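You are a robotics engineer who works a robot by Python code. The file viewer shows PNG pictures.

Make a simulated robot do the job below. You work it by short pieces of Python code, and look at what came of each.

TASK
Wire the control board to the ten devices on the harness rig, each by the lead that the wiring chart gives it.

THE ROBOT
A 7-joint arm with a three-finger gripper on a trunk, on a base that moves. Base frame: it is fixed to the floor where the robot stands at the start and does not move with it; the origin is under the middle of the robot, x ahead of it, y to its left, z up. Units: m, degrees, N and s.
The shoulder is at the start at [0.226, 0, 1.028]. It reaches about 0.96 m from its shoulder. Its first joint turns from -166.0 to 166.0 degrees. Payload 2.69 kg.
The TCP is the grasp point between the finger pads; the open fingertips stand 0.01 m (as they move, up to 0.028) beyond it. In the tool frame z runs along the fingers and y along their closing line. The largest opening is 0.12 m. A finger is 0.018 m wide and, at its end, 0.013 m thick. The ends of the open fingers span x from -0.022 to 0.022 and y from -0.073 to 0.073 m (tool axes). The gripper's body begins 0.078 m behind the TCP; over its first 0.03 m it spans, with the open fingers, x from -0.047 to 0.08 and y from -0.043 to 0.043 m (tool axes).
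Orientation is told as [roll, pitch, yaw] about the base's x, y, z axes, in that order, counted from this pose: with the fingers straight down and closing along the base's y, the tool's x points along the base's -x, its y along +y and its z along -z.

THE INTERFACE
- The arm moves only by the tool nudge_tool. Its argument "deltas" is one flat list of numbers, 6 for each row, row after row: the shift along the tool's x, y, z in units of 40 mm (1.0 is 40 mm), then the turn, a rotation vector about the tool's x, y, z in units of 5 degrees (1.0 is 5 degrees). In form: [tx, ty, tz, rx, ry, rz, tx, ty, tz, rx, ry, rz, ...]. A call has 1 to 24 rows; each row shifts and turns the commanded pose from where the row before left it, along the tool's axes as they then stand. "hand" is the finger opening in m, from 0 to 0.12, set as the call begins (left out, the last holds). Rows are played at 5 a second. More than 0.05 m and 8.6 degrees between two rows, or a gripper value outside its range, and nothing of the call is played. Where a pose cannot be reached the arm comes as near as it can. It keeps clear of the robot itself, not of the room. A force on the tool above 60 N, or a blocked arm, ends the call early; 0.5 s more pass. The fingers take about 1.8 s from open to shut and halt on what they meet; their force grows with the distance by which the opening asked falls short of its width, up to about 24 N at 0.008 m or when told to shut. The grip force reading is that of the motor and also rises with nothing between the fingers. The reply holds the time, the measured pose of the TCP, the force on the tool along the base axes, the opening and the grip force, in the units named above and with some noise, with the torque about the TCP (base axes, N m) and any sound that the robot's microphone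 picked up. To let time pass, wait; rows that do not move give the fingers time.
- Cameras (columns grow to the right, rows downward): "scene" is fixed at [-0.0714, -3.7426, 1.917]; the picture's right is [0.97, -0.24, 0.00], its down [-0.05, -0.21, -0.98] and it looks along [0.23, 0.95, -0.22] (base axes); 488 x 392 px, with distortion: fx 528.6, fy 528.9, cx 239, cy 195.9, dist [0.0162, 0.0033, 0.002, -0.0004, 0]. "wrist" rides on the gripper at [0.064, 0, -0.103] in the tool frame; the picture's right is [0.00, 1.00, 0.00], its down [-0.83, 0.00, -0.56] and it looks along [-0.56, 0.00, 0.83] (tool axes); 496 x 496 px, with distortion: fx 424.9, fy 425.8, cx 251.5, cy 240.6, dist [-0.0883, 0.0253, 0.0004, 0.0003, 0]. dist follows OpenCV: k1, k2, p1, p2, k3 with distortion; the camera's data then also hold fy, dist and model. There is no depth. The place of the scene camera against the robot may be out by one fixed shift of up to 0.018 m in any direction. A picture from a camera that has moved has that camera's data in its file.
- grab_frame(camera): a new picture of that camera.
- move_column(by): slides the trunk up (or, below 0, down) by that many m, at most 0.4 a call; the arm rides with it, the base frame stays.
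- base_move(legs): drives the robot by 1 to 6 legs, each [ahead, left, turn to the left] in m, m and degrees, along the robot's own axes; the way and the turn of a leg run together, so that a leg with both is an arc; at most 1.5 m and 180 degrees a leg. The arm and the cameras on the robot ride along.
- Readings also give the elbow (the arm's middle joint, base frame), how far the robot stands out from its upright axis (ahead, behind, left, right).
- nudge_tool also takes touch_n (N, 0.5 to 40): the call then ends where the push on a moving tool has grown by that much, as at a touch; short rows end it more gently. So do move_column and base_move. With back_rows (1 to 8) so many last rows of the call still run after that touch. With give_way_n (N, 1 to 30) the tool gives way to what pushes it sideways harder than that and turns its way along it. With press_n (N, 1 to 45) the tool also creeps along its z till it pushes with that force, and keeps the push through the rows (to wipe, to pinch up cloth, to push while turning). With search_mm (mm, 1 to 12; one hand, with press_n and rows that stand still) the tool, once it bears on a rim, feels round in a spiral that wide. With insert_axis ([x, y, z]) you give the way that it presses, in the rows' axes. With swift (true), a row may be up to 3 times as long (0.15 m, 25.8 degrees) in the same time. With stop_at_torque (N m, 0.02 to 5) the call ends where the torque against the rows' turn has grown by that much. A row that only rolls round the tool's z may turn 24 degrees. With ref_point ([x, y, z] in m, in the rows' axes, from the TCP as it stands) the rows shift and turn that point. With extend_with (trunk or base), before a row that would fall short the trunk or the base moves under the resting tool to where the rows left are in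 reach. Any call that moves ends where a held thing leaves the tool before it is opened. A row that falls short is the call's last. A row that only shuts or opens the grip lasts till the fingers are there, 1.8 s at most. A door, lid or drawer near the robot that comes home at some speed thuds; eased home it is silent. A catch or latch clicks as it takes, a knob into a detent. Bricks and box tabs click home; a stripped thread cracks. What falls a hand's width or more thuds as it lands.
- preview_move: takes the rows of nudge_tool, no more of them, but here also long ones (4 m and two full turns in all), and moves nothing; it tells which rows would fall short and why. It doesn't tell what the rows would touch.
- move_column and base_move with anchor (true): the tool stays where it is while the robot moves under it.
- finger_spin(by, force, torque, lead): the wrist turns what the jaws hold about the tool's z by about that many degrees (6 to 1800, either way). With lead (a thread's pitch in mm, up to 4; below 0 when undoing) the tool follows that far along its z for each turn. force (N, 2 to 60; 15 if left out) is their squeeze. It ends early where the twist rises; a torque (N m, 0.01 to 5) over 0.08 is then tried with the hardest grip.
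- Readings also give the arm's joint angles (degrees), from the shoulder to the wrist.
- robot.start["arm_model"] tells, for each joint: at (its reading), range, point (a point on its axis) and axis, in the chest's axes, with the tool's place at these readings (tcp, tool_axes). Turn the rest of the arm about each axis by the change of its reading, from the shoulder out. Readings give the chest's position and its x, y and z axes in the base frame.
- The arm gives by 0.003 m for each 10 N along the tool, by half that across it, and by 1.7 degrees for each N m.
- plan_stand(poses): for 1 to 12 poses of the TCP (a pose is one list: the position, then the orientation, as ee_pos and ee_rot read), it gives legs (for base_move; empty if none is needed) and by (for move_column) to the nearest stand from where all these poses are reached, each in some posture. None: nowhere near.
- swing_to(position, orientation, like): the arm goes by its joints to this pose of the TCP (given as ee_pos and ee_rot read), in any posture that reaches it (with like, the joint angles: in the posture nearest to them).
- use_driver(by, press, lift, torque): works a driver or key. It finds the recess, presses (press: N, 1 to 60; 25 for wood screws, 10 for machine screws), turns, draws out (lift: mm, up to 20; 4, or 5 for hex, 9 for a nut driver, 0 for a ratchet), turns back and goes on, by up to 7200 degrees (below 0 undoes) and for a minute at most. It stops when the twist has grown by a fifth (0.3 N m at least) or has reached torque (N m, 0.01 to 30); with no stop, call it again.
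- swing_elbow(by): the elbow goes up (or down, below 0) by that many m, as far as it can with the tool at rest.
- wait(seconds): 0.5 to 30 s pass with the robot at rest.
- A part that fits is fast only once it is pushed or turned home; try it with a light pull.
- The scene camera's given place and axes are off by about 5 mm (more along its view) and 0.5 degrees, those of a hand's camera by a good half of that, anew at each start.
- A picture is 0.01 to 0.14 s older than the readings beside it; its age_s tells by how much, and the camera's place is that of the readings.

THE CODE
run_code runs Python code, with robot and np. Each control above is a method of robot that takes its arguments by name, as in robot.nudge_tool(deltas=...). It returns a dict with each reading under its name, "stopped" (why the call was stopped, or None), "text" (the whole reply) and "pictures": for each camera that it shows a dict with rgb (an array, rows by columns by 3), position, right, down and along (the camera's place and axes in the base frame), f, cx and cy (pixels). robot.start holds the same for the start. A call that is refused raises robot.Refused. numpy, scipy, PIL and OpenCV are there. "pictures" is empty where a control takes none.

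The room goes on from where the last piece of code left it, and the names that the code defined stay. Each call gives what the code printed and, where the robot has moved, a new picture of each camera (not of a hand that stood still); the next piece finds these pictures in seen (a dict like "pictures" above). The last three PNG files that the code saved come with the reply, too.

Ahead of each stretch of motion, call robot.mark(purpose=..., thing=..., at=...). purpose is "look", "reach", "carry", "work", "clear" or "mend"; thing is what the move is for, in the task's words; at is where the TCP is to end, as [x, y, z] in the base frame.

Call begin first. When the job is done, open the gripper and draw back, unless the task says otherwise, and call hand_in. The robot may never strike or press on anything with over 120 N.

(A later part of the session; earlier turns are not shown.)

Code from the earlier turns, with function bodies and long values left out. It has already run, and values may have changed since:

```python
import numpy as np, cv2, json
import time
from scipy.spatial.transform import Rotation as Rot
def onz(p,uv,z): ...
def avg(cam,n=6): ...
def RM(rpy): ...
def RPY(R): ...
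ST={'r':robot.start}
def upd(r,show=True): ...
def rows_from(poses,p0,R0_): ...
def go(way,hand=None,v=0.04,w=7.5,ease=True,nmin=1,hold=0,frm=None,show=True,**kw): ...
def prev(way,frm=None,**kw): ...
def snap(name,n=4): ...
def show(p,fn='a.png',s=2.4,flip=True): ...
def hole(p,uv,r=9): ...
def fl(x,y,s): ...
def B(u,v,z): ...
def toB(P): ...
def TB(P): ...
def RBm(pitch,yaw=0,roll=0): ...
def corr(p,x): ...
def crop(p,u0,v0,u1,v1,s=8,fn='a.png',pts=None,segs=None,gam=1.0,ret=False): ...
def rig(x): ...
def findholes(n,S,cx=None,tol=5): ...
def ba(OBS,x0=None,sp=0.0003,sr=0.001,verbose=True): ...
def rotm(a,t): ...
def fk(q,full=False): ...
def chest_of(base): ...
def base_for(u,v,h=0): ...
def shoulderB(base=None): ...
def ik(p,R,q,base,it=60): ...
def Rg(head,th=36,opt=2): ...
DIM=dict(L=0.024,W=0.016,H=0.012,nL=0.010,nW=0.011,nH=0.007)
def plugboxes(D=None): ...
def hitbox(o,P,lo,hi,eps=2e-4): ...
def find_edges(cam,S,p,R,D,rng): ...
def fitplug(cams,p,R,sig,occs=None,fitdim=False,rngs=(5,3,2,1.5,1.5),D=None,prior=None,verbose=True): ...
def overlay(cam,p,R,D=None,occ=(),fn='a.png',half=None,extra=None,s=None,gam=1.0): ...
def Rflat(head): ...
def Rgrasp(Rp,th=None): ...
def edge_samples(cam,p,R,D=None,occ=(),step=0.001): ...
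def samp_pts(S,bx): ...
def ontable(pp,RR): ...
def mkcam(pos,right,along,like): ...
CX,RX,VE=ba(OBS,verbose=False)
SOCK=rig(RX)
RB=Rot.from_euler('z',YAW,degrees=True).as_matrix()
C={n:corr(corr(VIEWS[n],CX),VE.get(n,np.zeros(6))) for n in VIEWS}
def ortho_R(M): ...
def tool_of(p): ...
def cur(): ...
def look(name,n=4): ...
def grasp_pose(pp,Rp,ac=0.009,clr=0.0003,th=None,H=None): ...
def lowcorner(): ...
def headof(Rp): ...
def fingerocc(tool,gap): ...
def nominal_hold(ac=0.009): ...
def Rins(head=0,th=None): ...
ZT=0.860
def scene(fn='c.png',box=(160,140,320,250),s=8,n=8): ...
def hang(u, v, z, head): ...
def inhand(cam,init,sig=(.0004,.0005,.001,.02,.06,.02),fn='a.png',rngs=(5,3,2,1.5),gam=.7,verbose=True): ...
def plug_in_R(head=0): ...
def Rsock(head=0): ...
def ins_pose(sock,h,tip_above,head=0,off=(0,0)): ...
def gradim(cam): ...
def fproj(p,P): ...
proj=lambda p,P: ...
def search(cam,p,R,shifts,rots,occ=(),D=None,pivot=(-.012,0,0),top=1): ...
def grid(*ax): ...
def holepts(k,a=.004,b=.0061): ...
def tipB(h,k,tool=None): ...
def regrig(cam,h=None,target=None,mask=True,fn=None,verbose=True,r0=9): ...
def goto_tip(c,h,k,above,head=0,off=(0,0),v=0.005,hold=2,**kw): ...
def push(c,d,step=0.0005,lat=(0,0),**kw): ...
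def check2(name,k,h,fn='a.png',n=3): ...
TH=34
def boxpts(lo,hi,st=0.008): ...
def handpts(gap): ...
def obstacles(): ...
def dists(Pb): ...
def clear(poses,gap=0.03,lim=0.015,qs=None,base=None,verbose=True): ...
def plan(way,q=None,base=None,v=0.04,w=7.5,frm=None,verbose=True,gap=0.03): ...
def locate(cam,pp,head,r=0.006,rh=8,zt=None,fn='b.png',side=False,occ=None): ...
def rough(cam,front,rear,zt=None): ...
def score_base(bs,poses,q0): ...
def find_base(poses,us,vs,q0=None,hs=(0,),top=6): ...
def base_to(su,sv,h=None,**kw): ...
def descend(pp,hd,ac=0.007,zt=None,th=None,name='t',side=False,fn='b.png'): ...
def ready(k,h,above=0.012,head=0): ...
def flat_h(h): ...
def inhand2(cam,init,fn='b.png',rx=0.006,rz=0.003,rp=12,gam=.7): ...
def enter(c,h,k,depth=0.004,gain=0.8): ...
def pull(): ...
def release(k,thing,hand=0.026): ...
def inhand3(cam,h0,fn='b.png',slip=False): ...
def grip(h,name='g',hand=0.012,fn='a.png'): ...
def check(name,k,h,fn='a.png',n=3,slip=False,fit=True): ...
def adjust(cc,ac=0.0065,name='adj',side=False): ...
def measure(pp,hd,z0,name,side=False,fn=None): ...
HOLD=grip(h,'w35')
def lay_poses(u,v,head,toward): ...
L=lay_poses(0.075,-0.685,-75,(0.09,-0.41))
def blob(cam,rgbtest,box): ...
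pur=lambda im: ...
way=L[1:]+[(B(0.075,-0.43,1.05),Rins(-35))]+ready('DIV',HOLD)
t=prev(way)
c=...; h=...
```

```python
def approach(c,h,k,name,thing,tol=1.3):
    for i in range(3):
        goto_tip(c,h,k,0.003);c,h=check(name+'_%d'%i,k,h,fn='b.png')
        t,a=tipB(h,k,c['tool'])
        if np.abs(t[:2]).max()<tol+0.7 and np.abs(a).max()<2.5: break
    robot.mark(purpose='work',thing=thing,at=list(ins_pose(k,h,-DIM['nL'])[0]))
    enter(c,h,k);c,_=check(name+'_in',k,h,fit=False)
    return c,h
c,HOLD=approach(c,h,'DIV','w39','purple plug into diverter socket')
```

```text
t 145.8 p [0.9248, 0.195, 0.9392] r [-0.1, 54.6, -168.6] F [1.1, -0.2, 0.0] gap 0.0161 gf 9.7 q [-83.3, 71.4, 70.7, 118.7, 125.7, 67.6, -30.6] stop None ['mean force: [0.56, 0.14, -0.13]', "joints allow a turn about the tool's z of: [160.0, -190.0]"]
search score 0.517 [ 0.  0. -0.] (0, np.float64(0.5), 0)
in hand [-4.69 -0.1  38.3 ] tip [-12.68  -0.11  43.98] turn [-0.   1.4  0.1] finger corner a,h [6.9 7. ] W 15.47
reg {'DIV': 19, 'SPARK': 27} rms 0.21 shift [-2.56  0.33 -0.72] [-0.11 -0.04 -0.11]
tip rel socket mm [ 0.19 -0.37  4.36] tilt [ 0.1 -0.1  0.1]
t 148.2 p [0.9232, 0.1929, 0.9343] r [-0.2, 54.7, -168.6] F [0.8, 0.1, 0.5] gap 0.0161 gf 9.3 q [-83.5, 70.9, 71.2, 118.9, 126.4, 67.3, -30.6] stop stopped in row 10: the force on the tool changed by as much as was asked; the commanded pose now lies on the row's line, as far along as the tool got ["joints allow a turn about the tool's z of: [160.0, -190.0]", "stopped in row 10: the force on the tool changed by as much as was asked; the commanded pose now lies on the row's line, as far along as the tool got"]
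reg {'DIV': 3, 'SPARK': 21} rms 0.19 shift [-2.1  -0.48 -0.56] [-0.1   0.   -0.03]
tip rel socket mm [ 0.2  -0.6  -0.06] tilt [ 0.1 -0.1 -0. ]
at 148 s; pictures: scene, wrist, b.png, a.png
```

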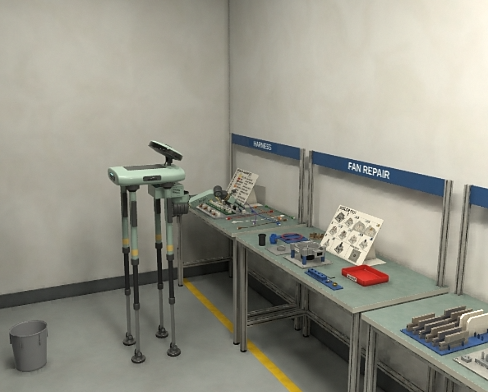

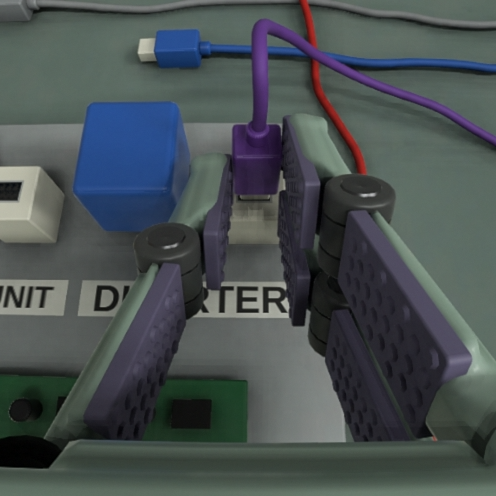

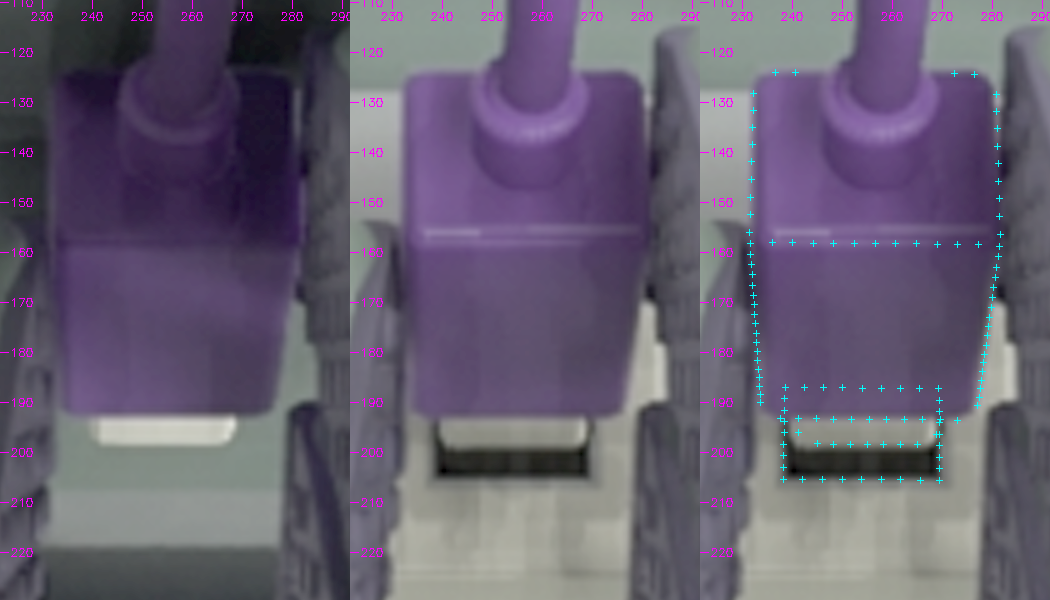

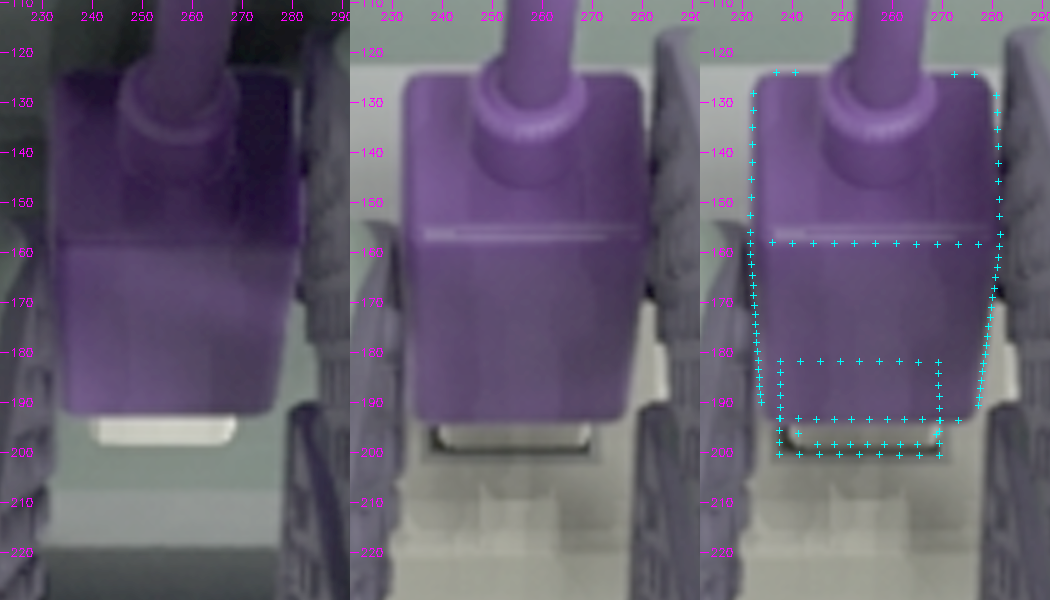

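```python
def seat(c,h,k,name,extra=0.0065):
    t,a=tipB(h,k,c['tool']);d=min(0.018,max(0.008,t[2]*1e-3+0.0095+extra))
    r=push(c,d,step=0.001,touch_n=22,hand=0.008);snapped='snap' in r['text']
    c,_=check(name,k,h,fit=False)
    ok=pull() if snapped else False
    print('snapped',snapped,'holds',ok);return c,ok
c,ok=seat(c,HOLD,'DIV','w40')
```

```text
t 151.8 p [0.9236, 0.1932, 0.9263] r [-0.5, 55.8, -168.8] F [-0.8, 0.6, 11.1] gap 0.0161 gf 23.9 q [-84.3, 69.3, 72.4, 119.6, 128.4, 66.0, -30.5] stop None ["joints allow a turn about the tool's z of: [160.0, -190.0]", 'heard: snap']
reg {'SPARK': 14} rms 0.25 shift [-2.34  0.27 -0.99] [-0.08 -0.02 -0.07]
tip rel socket mm [-0.54 -0.35 -8.  ] tilt [ 0.3 -1.2  0. ]
t 153.1 p [0.9241, 0.1936, 0.9268] r [0.0, 54.8, -168.6] F [-3.1, -1.1, 0.4] gap 0.0161 gf 23.7 q [-83.9, 70.1, 71.9, 118.9, 126.9, 66.9, -30.3] stop None ['mean force: [-3.09, -1.24, -0.04]', "joints allow a turn about the tool's z of: [160.0, -190.0]"]
pull: commanded 8.1 mm, rose -0.4 mm, force [-3.09, -1.24, -0.04]
snapped True holds False
at 153 s; pictures: scene, wrist, a.png
```

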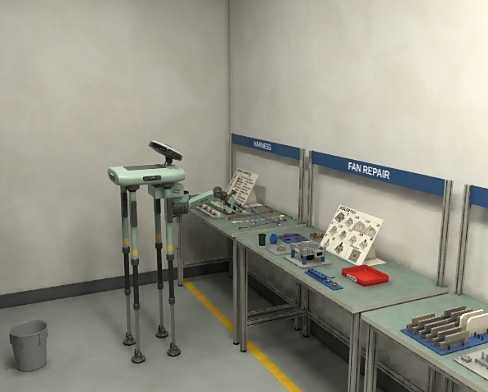

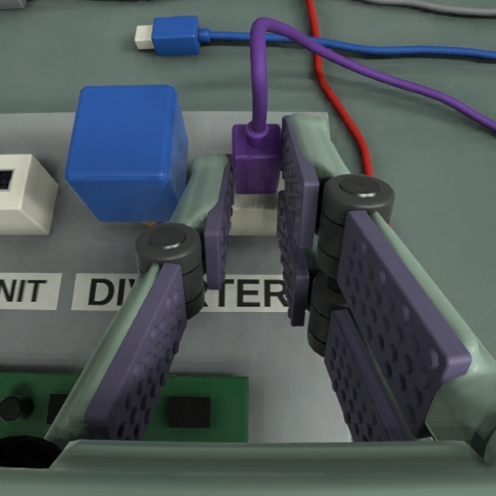

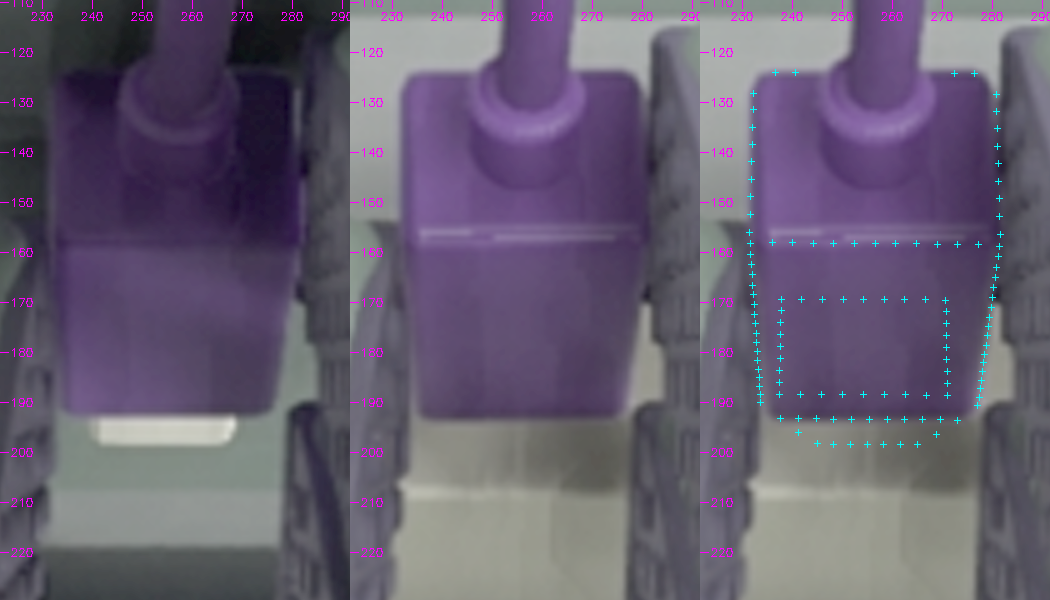

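```python
def pull():
    f=ST['r']['wrist_force'][2];d=(max(f,0)+3.5)/1.45*1e-3;p,R=cur();z0=ST['r']['ee_pos'][2]
    ss=(.3,.6,.85,1,1,1) if d>0.004 else (.6,1,1,1)
    r=upd(robot.nudge_tool(deltas=rows_from([(p+[0,0,d*s],R) for s in ss],p,R)));dz=r['ee_pos'][2]-z0
    print('pull: commanded %.1f mm, rose %.1f mm, force'%(d*1e3,dz*1e3),r.get('mean force'));return r.get('mean force')[2]<-1.2 and dz<0.002
ok=pull()
Sx=avg('scene',6);print(toB(onz(Sx,[(253,222.8)],ZT+.006)))
p,R=cur()
way=[(p-R[:,2]*0.035+[0,0,0.02],R),(B(0.02,-0.47,1.05),Rins(-10)),(B(0.06,-0.62,1.05),RBm(15,205))]
plan(way);t=prev(way);print(t)
if ok and t.startswith('every'):
    release('DIV','purple plug in diverter socket',hand=0.024)
    robot.mark(purpose='reach',thing='purple lead, free plug',at=list(way[-1][0]))
    go(way,v=0.035,w=7,hold=0)
    cam=look('w41',3);show(cam,flip=False,s=2)
```

```text
t 154.0 p [0.9236, 0.1945, 0.9278] r [0.1, 54.1, -168.5] F [-2.4, -2.7, -6.3] gap 0.0161 gf 23.7 q [-83.6, 70.5, 71.7, 118.6, 126.3, 67.3, -30.2] stop None ['mean force: [-3.49, -2.03, -5.7]', "joints allow a turn about the tool's z of: [160.0, -190.0]"]
pull: commanded 2.7 mm, rose 1.0 mm, force [-3.49, -2.03, -5.7]
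[[ 0.0471 -0.6792  0.866 ]]
plan: err 0.000 margin 12 elbow z 0.97 [-45. 110.  72.  90.  84. 103. -74.] rows 13
near (mm,row): {('dev DIV', 'tip'): (-0.6, 0)}
every row is in reach
t 155.0 p [0.9236, 0.1946, 0.928] r [0.1, 54.1, -168.6] F [0.4, 0.1, 0.1] gap 0.024 gf 0.1 q [-83.6, 70.5, 71.7, 118.6, 126.2, 67.3, -30.2] stop None ['mean force: [-0.15, -0.34, -0.1]', "joints allow a turn about the tool's z of: [160.0, -190.0]"]
t 158.1 p [0.9444, -0.0154, 1.0522] r [0.1, 15.6, -143.2] F [-0.1, 0.0, 0.6] gap 0.024 gf 0.0 q [-45.5, 108.2, 69.9, 91.7, 86.0, 104.9, -74.7] stop None ["joints allow a turn about the tool's z of: [240.0, -100.0]"]
at 158 s; pictures: scene, wrist, a.png
```

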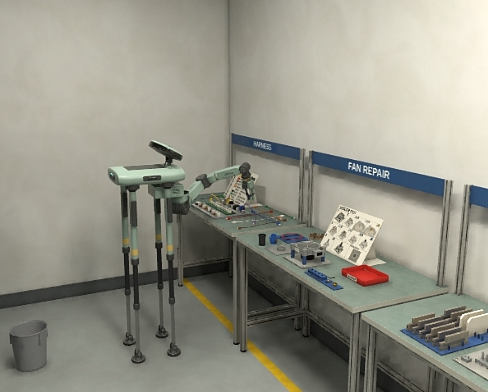

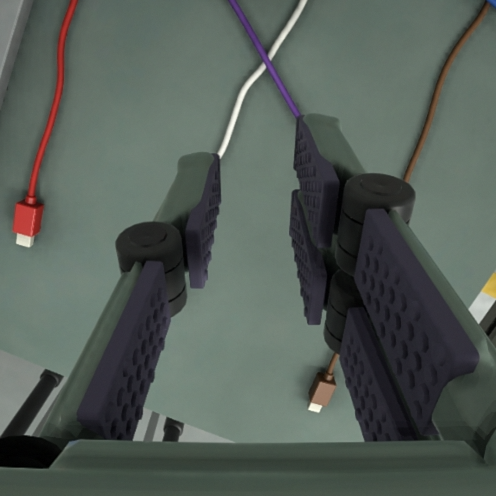

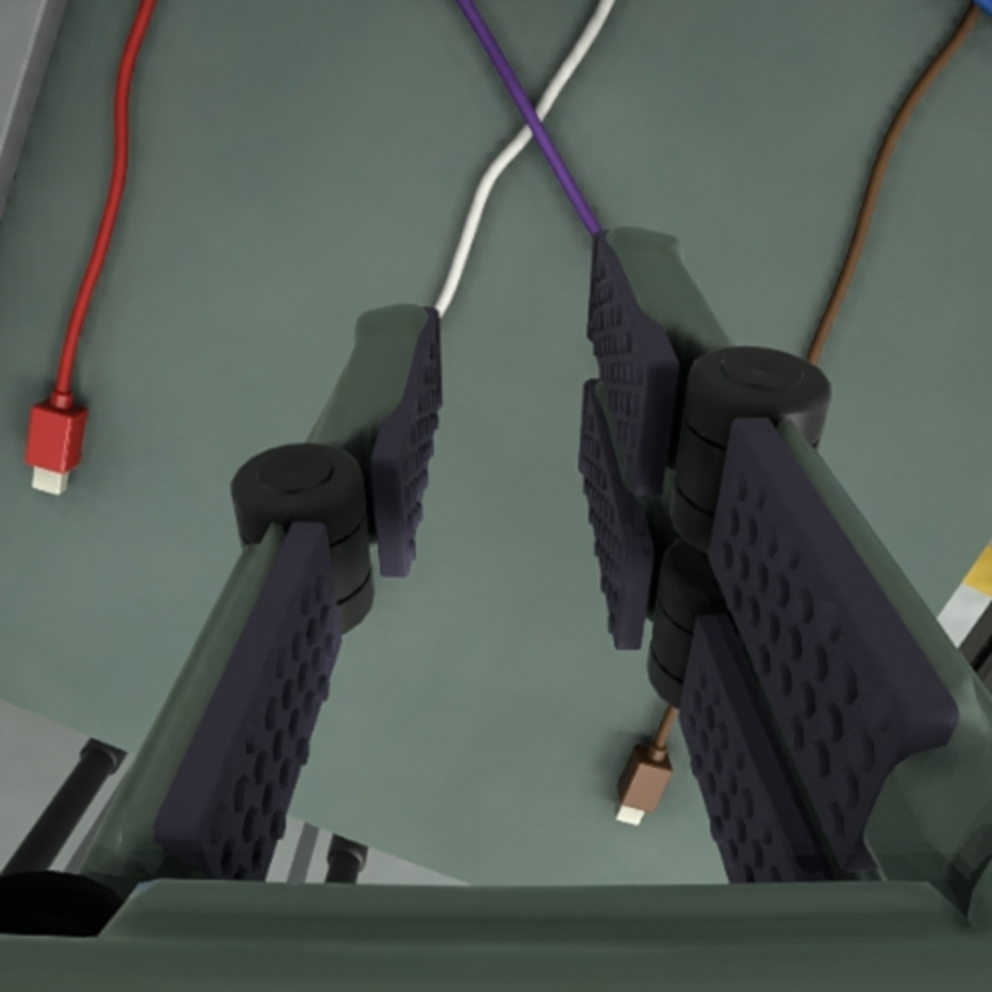

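```python
c=C['w41'];a,b=toB(onz(c,[(267,62),(299,118)],ZT+.006));d=(b-a)[:2];d/=np.linalg.norm(d);print(a,b,np.degrees(np.arctan2(d[1],d[0])))
ppB,hdB=locate(c,*rough(c,(318,403),(324,381)),fn=None)
hd=np.degrees(np.arctan2(d[1],d[0]));pp=B(*(b[:2]+d*0.038),ZT+.0066);print(toB(pp))
G,Rt=grasp_pose(pp,Rflat(hd),ac=0.007)
way=[(G+[0,0,0.08],Rt),(G+[0,0,0.04]-Rflat(hd)[:,0]*.01,Rt)]
plan(way+[(G,Rt)]);t=prev(way+[(G,Rt)]);print(t)
if t.startswith('every'):
    robot.mark(purpose='reach',thing='purple lead, free plug',at=list(G))
    go(way,v=0.03,w=7,hand=0.03,hold=1)
    cam=look('w42',3);show(cam,flip=False,s=2)
```

```text
[ 0.1179 -0.601   0.866 ] [ 0.0947 -0.637   0.866 ] -122.68616787292835
search score 0.653 [-0.0811  0.6588  0.    ] (0, 0, np.float64(-6.5))
fit n 41 rms 0.24 d [0.05 0.41 0.  ] [-0.  -0.  -1.7] sd [0.31 0.35 0.1 ] [0.1 0.1 1.5] {}
plug at [-0.1055 -0.7595  0.8666] heading -171.9
[ 0.0742 -0.669   0.8666]
plan: err 0.000 margin 11 elbow z 1.09 [-37. 100.  97.  61.  44.  94. -83.] rows 11
near (mm,row): {('bench', 'tip'): (0.3, 10)}
every row is in reach
t 160.9 p [0.9814, -0.0297, 0.9325] r [-0.2, -34.1, -111.4] F [-0.3, 0.1, 0.2] gap 0.03 gf 0.0 q [-36.7, 96.1, 83.2, 57.7, 53.9, 103.4, -86.4] stop None ["joints allow a turn about the tool's z of: [260.0, -110.0]"]
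at 161 s; pictures: scene, wrist, a.png
```

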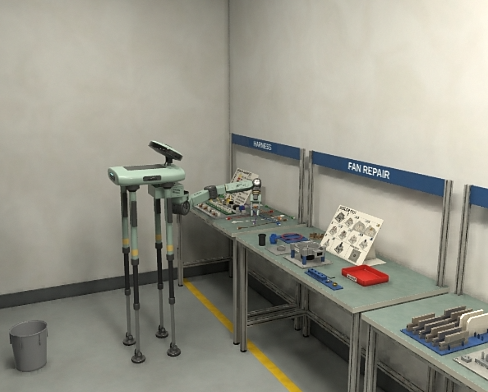

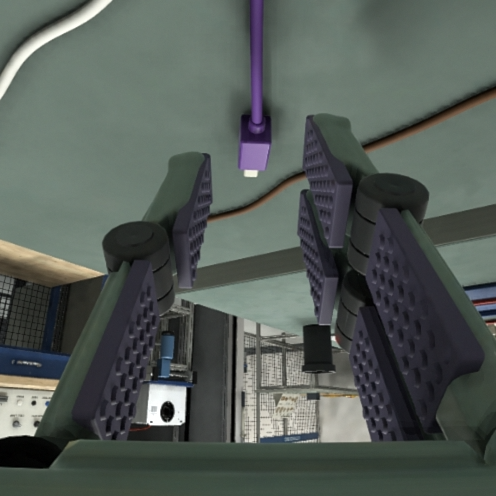

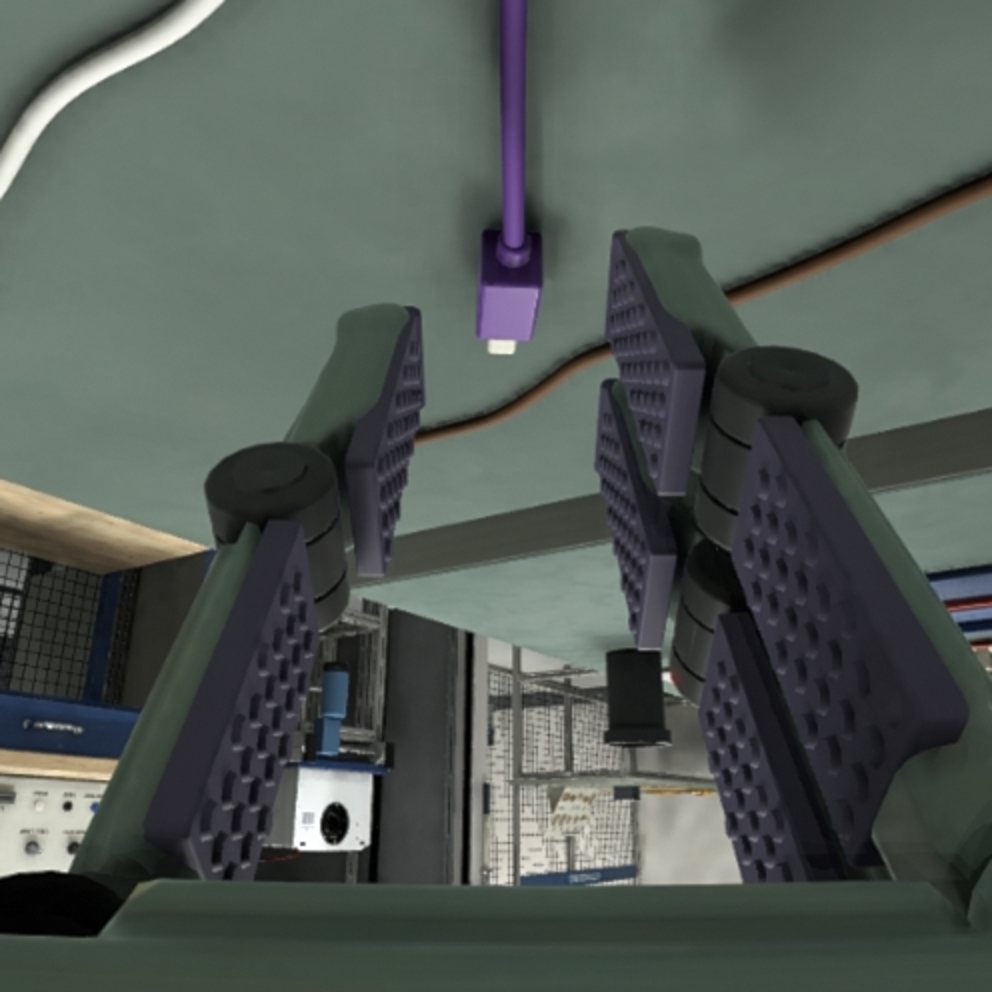

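```python
DIM0=dict(DIM)
def mode(side):
    global TH
    DIM.update(DIM0)
    if side: DIM.update(W=DIM0['H'],H=DIM0['W'],nW=DIM0['nH'],nH=DIM0['nW'])
    TH=40 if side else 34
mode(True)
cam=C['w42'];pp,hd=locate(cam,*rough(cam,(252.5,169),(255,141)),r=.008,rh=12)
G,Rt=grasp_pose(pp,Rflat(hd),ac=0.0075);HS=nominal_hold(0.0075)
def ready(k,h,above=0.012,head=0):
    T,Rt=ins_pose(k,h,above,head);return [(T+[0,0,0.03],Rt),(T,Rt)]
way=[(G,Rt),(G+[0,0,.04],Rt),(B(0.03,-0.58,1.02),RBm(10,255)),(B(0.0,-0.44,1.01),Rins(88))]+ready('X10',HS,-0.01,90)
plan(way,verbose=2,gap=.013);print(prev(way))
```

```text
search score 0.590 [-5.1472 -0.2566  0.    ] (0, 0, np.float64(-3.0))
fit n 103 rms 0.40 d [-0.56 -0.22 -0.02] [0.  0.  0.3] sd [0.25 0.06 0.1 ] [0.1 0.1 0.3] {}
plug at [ 0.054  -0.6956  0.8677] heading -127.9
[ 0.09 -0.65  0.92] [-35.  97.  88.  58.  49. 101. -85.] 0.000 [-0.18 -0.43  1.07]
[ 0.07 -0.67  0.91] [-35.  97.  91.  59.  45.  99. -82.] 0.000 [-0.18 -0.43  1.07]
[ 0.07 -0.67  0.93] [-35. 100.  93.  60.  41. 100. -82.] 0.000 [-0.18 -0.43  1.09]
[ 0.07 -0.66  0.95] [-37. 105.  94.  64.  42.  97. -86.] 0.000 [-0.19 -0.42  1.12]
[ 0.06 -0.65  0.96] [-40. 108.  93.  70.  45.  95. -91.] 0.000 [-0.2  -0.41  1.14]
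[ 0.05 -0.64  0.97] [-42. 110.  91.  74.  50.  95. -97.] 0.000 [-0.22 -0.4   1.15]
[ 0.05 -0.62  0.98] [ -44.  111.   88.   79.   56.   96. -103.] 0.000 [-0.23 -0.39  1.16]
[ 0.04 -0.61  0.99] [ -46.  112.   85.   82.   62.   98. -108.] 0.000 [-0.23 -0.39  1.17]
[ 0.04 -0.6   1.  ] [ -47.  113.   83.   86.   67.  100. -113.] 0.000 [-0.24 -0.39  1.17]
[ 0.03 -0.58  1.02] [ -48.  114.   81.   89.   72.  103. -118.] 0.000 [-0.24 -0.38  1.18]
[ 0.03 -0.56  1.02] [ -49.  115.   81.   92.   77.  106. -121.] 0.000 [-0.25 -0.38  1.18]
[ 0.02 -0.54  1.02] [ -50.  115.   82.   94.   81.  108. -123.] 0.000 [-0.25 -0.38  1.19]
[ 0.02 -0.52  1.02] [ -51.  116.   84.   97.   85.  111. -125.] 0.000 [-0.26 -0.38  1.19]
[ 0.01 -0.49  1.01] [ -51.  117.   87.   99.   90.  113. -127.] 0.000 [-0.26 -0.38  1.2 ]
[ 0.01 -0.47  1.01] [ -52.  118.   89.  101.   94.  115. -128.] 0.000 [-0.27 -0.38  1.2 ]
[ 0.   -0.44  1.01] [ -53.  120.   94.  103.   97.  115. -130.] 0.000 [-0.27 -0.38  1.21]
[-0.   -0.42  0.98] [ -54.  117.   97.  104.  100.  114. -132.] 0.000 [-0.27 -0.36  1.19]
[ 0.   -0.41  0.94] [ -54.  115.  100.  105.  102.  111. -134.] 0.000 [-0.27 -0.36  1.17]
[-0.   -0.41  0.93] [ -54.  114.  102.  105.  103.  110. -135.] 0.000 [-0.26 -0.36  1.17]
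plan: err 0.000 margin 0 elbow z 1.07 [ -54.  114.  102.  105.  103.  110. -135.] rows 19
near (mm,row): {('bench', 'tip'): (9, 0), ('socket X10', 'tip'): (2.6, 18)}
every row is in reach
at 161 s; pictures: scene, wrist, b.png
```

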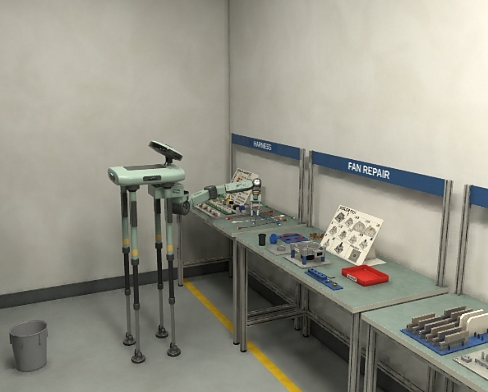

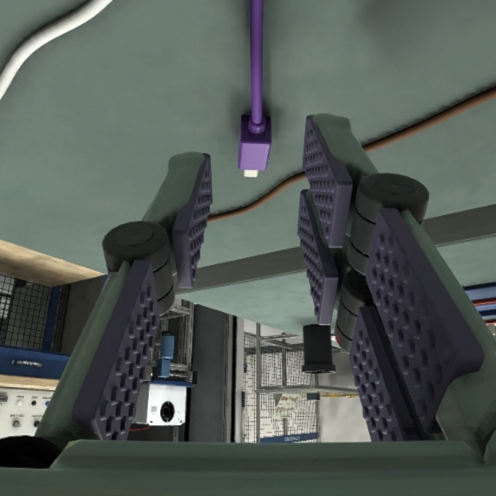

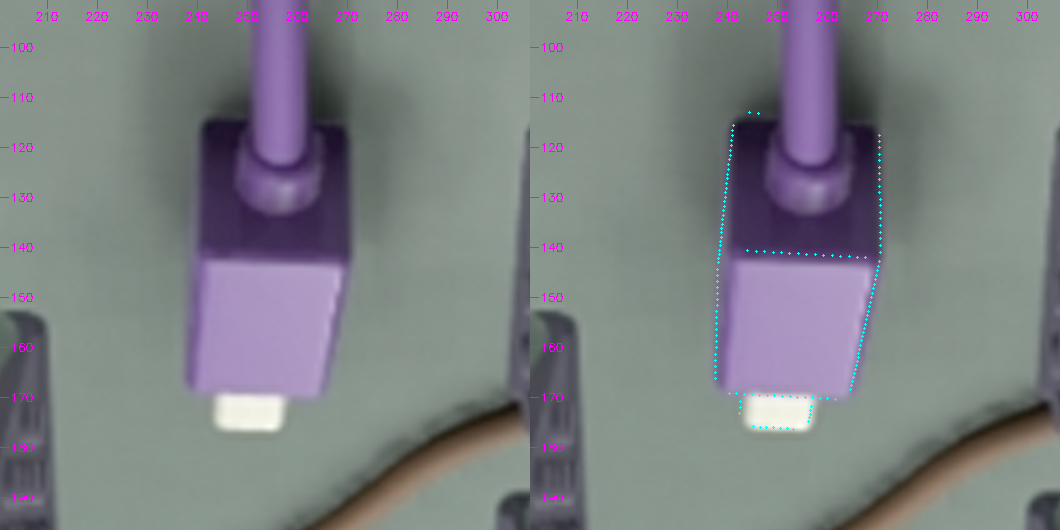

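```python
def descend(pp,hd,ac=0.007,zt=None,name='t',fn='b.png'):
    zt=ZT if zt is None else zt;H=DIM['H']
    G,Rt=grasp_pose(np.array([pp[0],pp[1],zt+H/2]),Rflat(hd),ac=ac,clr=0);p,R=cur()
    if np.linalg.norm((G-p)[:2])>0.012:
        go([(G+[0,0,0.022],Rt)],v=0.015,w=5,hold=1);cam=look(name+'h',2);pp,hd=locate(cam,pp,hd,r=.005,rh=5,zt=zt,fn=None)
        G,Rt=grasp_pose(np.array([pp[0],pp[1],zt+H/2]),Rflat(hd),ac=ac,clr=0);p,R=cur()
    dz=p[2]-G[2]
    n=max(2,int(np.ceil((dz-.003)/.005)));zs=list(np.linspace(dz,.003,n+1)[1:])+list(np.arange(.002,-.0055,-.001))
    rv=Rot.from_matrix(R.T@Rt).as_rotvec();ps=[]
    for i,z in enumerate(zs):
        s=min(1,(i+1)/max(1,n*.6));xy=p+(G-p)*s;ps.append((np.array([xy[0],xy[1],G[2]+z]),R@Rot.from_rotvec(rv*s).as_matrix()))
    r=upd(robot.nudge_tool(deltas=rows_from(ps,p,R),touch_n=3));lc=lowcorner();print('corner',lc)
    ST['touched']=bool(r['stopped']) and abs(lc[2]-zt)<.0028;ST['pp']=(pp,hd)
    return measure(pp,hd,lc[2]-0.0003 if ST['touched'] else zt,name,fn=fn)
def pick(pp,hd,name,ac=0.007,zt=None,lim=(-0.0025,0.0018)):
    h,cc=descend(pp,hd,ac,zt,name+'t')
    if not ST['touched']: print('NO PROPER TOUCH');return None
    if not(lim[0]<cc[0]-ac<lim[1] and abs(cc[1])<0.004):
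        adjust(cc,ac);h,cc=measure(*ST['pp'],lowcorner()[2]-0.0004,name+'a',fn='b.png')
    if lim[0]-.0005<cc[0]-ac<lim[1]+.0005 and abs(cc[1])<0.004: return grip(h,name+'g',hand=round(DIM['W']-0.0034,4))
    print('NOT GRIPPED');return None
HOLD=pick(pp,hd,'w43',ac=0.0075)
```

```text
t 162.2 p [0.9672, -0.07, 0.919] r [0.6, -40.0, -116.5] F [-0.1, 0.0, -0.6] gap 0.03 gf 0.1 q [-36.0, 92.6, 82.4, 61.5, 51.0, 102.8, -86.4] stop None ["joints allow a turn about the tool's z of: [260.0, -110.0]"]
search score 0.557 [1.7528 0.832  0.    ] (0, 0, np.float64(-0.5))
fit n 104 rms 0.36 d [-0.89  0.07  0.01] [ 0.  -0.   0.4] sd [0.19 0.04 0.1 ] [0.1 0.1 0.2] {}
plug at [ 0.0542 -0.6968  0.8677] heading -127.9
t 164.7 p [0.9676, -0.0676, 0.8962] r [0.1, -39.9, -116.5] F [-0.1, 0.0, 0.4] gap 0.03 gf 0.0 q [-35.8, 91.0, 83.6, 60.9, 52.1, 102.3, -84.8] stop stopped in row 10: the force on the tool changed by as much as was asked; the commanded pose now lies on the row's line, as far along as the tool got ["joints allow a turn about the tool's z of: [260.0, -110.0]", "stopped in row 10: the force on the tool changed by as much as was asked; the commanded pose now lies on the row's line, as far along as the tool got"]
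corner [ 0.0828 -0.685   0.8599]
search score 0.583 [-0.1 -0.1  0. ] (0, 0, np.float64(-1.0))
fit n 101 rms 0.39 d [-1.09 -0.06  0.03] [ 0.  -0.   0.8] sd [0.27 0.05 0.1 ] [0.1 0.1 0.3] {}
plug at [ 0.0548 -0.6958  0.8673] heading -128.1
finger corner a,lat,h [8.2 0.4 8.6]
t 165.7 p [0.9676, -0.0677, 0.8962] r [0.1, -39.9, -116.5] F [0.0, -0.9, -0.5] gap 0.014 gf 9.7 q [-35.8, 91.0, 83.6, 61.0, 52.1, 102.3, -84.8] stop None ['mean force: [-0.09, -0.11, 0.08]', "joints allow a turn about the tool's z of: [260.0, -110.0]"]
search score 0.531 [0.  0.  0.6] (0, np.float64(2.0), 0)
in hand [-2.59  0.   38.77] tip [-9.9 -0.  45.3] turn [-0.   1.8  0. ] finger corner a,h [8.2 8. ] W 13.68
at 166 s; pictures: scene, wrist, b.png, a.png
```

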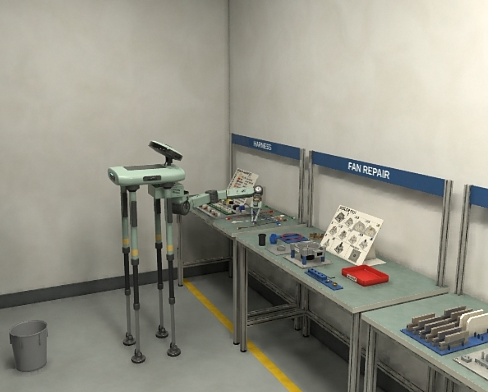

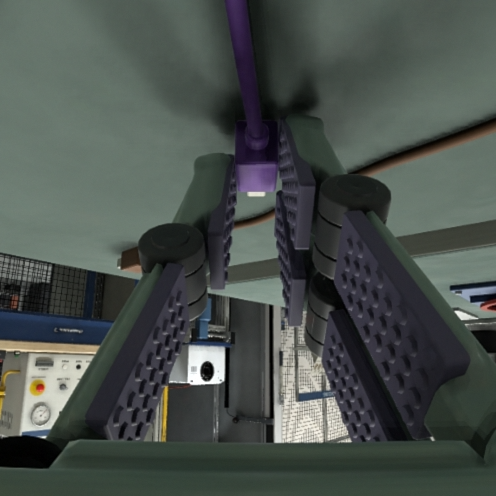

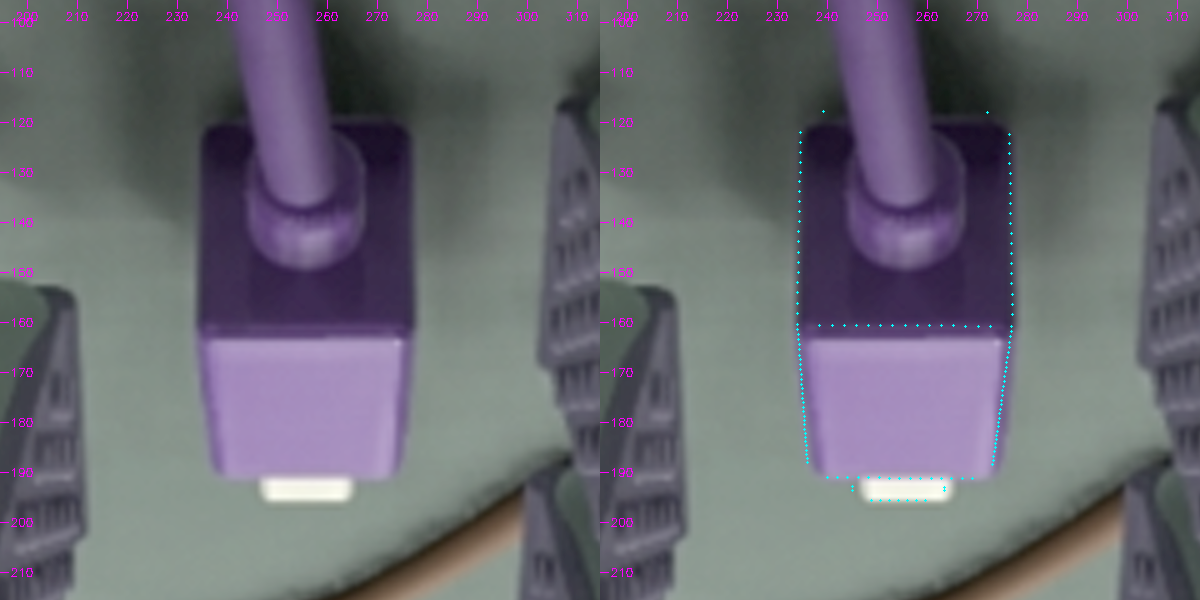

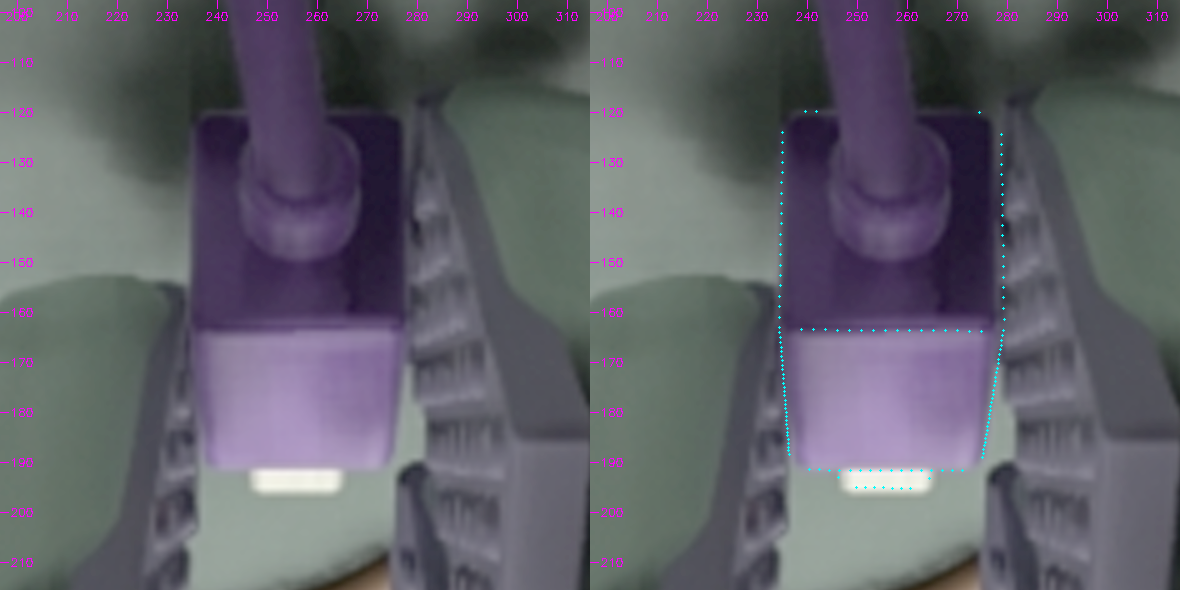

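```python
def tipB(h,k,tool=None):
    p,R=tool or cur();Rp=R@h[1];tip=p+R@h[0]+Rp[:,0]*DIM['nL']
    return RB.T@(tip-SOCK[k])*1e3,np.degrees(RB.T@Rot.from_matrix(Rp@Rsock(ST.get('head',0)).T).as_rotvec())
def ins_pose(sock,h,tip_above,head=None,off=(0,0)):
    head=ST.get('head',0) if head is None else head
    Rp=Rsock(head);Rt=Rp@h[1].T
    pp=SOCK[sock]+RB@np.array([off[0],off[1],tip_above+DIM['nL']])
    return pp-Rt@h[0],Rt
def goto_tip(c,h,k,above,v=0.005,hold=2,**kw):
    T,Rt=ins_pose(k,h,above);return go([(T,Rt)],frm=c['tool'],v=v,w=2,hold=hold,**kw)
def ready(k,h,above=0.012):
    T,Rt=ins_pose(k,h,above);return [(T+[0,0,0.03],Rt),(T,Rt)]
ST['head']=90
p,R=cur()
way=[(p+[0,0,.04],R),(B(0.02,-0.59,1.0),RBm(10,255)),(B(-0.005,-0.45,0.99),Rins(88))]+ready('X10',HOLD)
plan(way,gap=.014);t=prev(way);print(t)
if t.startswith('every'):
    robot.mark(purpose='carry',thing='purple lead to X10',at=list(way[-1][0]))
    go(way,v=0.025,w=5.5,hold=2)
    c,h=check('w44','X10',HOLD);scene(box=(200,170,300,240),s=12)
```

```text
plan: err 0.000 margin 0 elbow z 1.06 [ -55.  115.   98.  104.  102.  111. -133.] rows 17
near (mm,row): {}
every row is in reach
t 168.8 p [0.8911, 0.0163, 1.0005] r [-0.7, 12.6, -92.6] F [-0.4, -0.5, -0.6] gap 0.014 gf 10.0 q [-51.3, 116.3, 83.0, 96.3, 73.2, 101.1, -123.4] stop None ["joints allow a turn about the tool's z of: [290.0, -50.0]"]
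t 171.4 p [0.8384, 0.1826, 0.9496] r [-0.1, 48.3, -78.6] F [-0.1, -0.2, -1.1] gap 0.014 gf 10.1 q [-56.5, 118.6, 100.9, 105.6, 98.7, 107.5, -133.2] stop None ['mean force: [-0.05, -0.1, 0.04]', "joints allow a turn about the tool's z of: [300.0, -40.0]"]
search score 0.459 [ 0.  0. -0.] (0, np.float64(-1.0), 0)
in hand [-2.64 -0.07 38.77] tip [-10.    -0.08  45.23] turn [-0.1  1.3  0.1] finger corner a,h [8.1 8.1] W 13.30
reg {'SPARK': 18, 'OVER': 40, 'X9': 17, 'X10': 18, 'X8': 40, 'WATER': 13} rms 0.21 shift [-0.05 -1.25 -1.5 ] [ 0.02 -0.07  0.12]
tip rel socket mm [-3.95 -0.42 12.2 ] tilt [-0.4  0.1 -0.2]
at 171 s; pictures: scene, wrist, a.png, c.png
```

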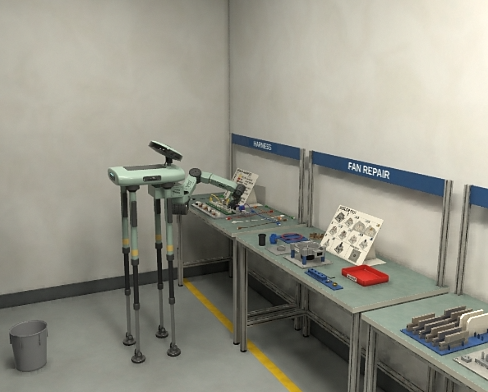

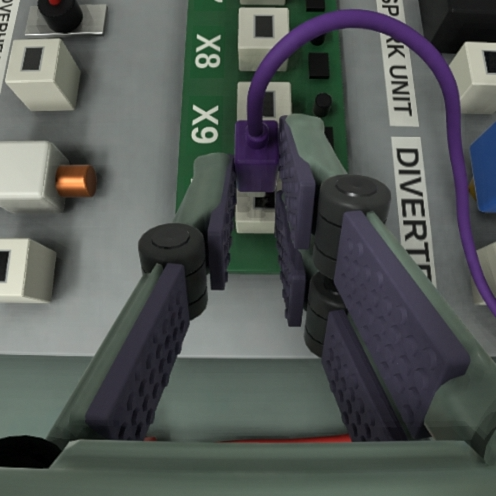

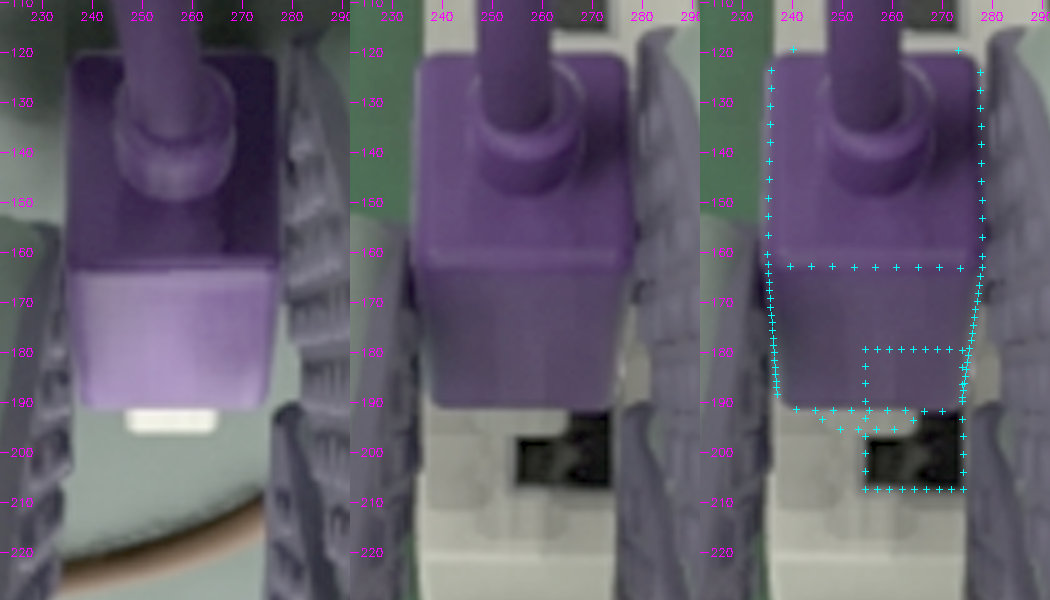

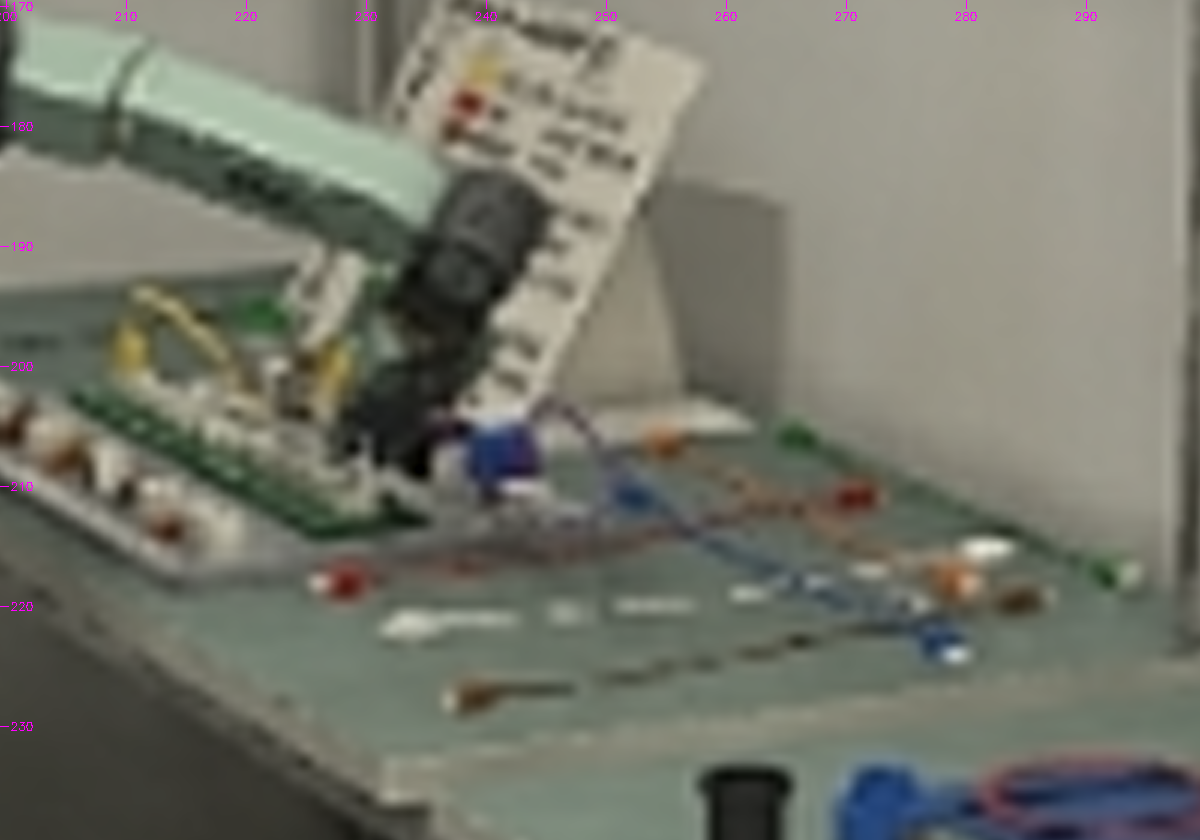

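```python
c,HOLD=approach(c,h,'X10','w45','purple plug into X10')
```

```text
t 172.7 p [0.8453, 0.1839, 0.9391] r [0.0, 48.5, -78.0] F [-0.2, -0.7, 0.2] gap 0.014 gf 9.9 q [-55.4, 117.7, 102.3, 104.6, 99.6, 107.3, -133.9] stop None ['mean force: [-0.25, -0.05, -0.27]', "joints allow a turn about the tool's z of: [300.0, -40.0]"]
search score 0.454 [ 0.  0. -0.] (0, np.float64(-0.5), 0)
in hand [-2.67 -0.1  38.8 ] tip [-10.06  -0.1   45.23] turn [-0.1  1.1  0.1] finger corner a,h [8.1 8.2] W 13.52
reg {'SPARK': 17, 'OVER': 34, 'X9': 21, 'X10': 14, 'X8': 31} rms 0.25 shift [-0.78 -1.3  -1.12] [0.   0.04 0.12]
tip rel socket mm [1.09 0.52 2.9 ] tilt [-0.3 -0.1  0.2]
t 174.9 p [0.8438, 0.1831, 0.9366] r [0.0, 48.5, -78.1] F [0.3, 0.9, 0.2] gap 0.014 gf 9.8 q [-55.2, 117.5, 102.5, 104.9, 99.7, 107.3, -134.3] stop stopped in row 8: the force on the tool changed by as much as was asked; the commanded pose now lies on the row's line, as far along as the tool got ["joints allow a turn about the tool's z of: [300.0, -40.0]", "stopped in row 8: the force on the tool changed by as much as was asked; the commanded pose now lies on the row's line, as far along as the tool got"]
reg {'SPARK': 9, 'OVER': 30, 'X9': 18, 'X10': 1, 'X8': 23} rms 0.27 shift [-0.15 -0.7  -0.95] [ 0.03 -0.12 -0.01]
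tip rel socket mm [ 0.34 -0.66 -0.23] tilt [-0.2 -0.1  0.3]
at 175 s; pictures: scene, wrist, b.png, a.png
```

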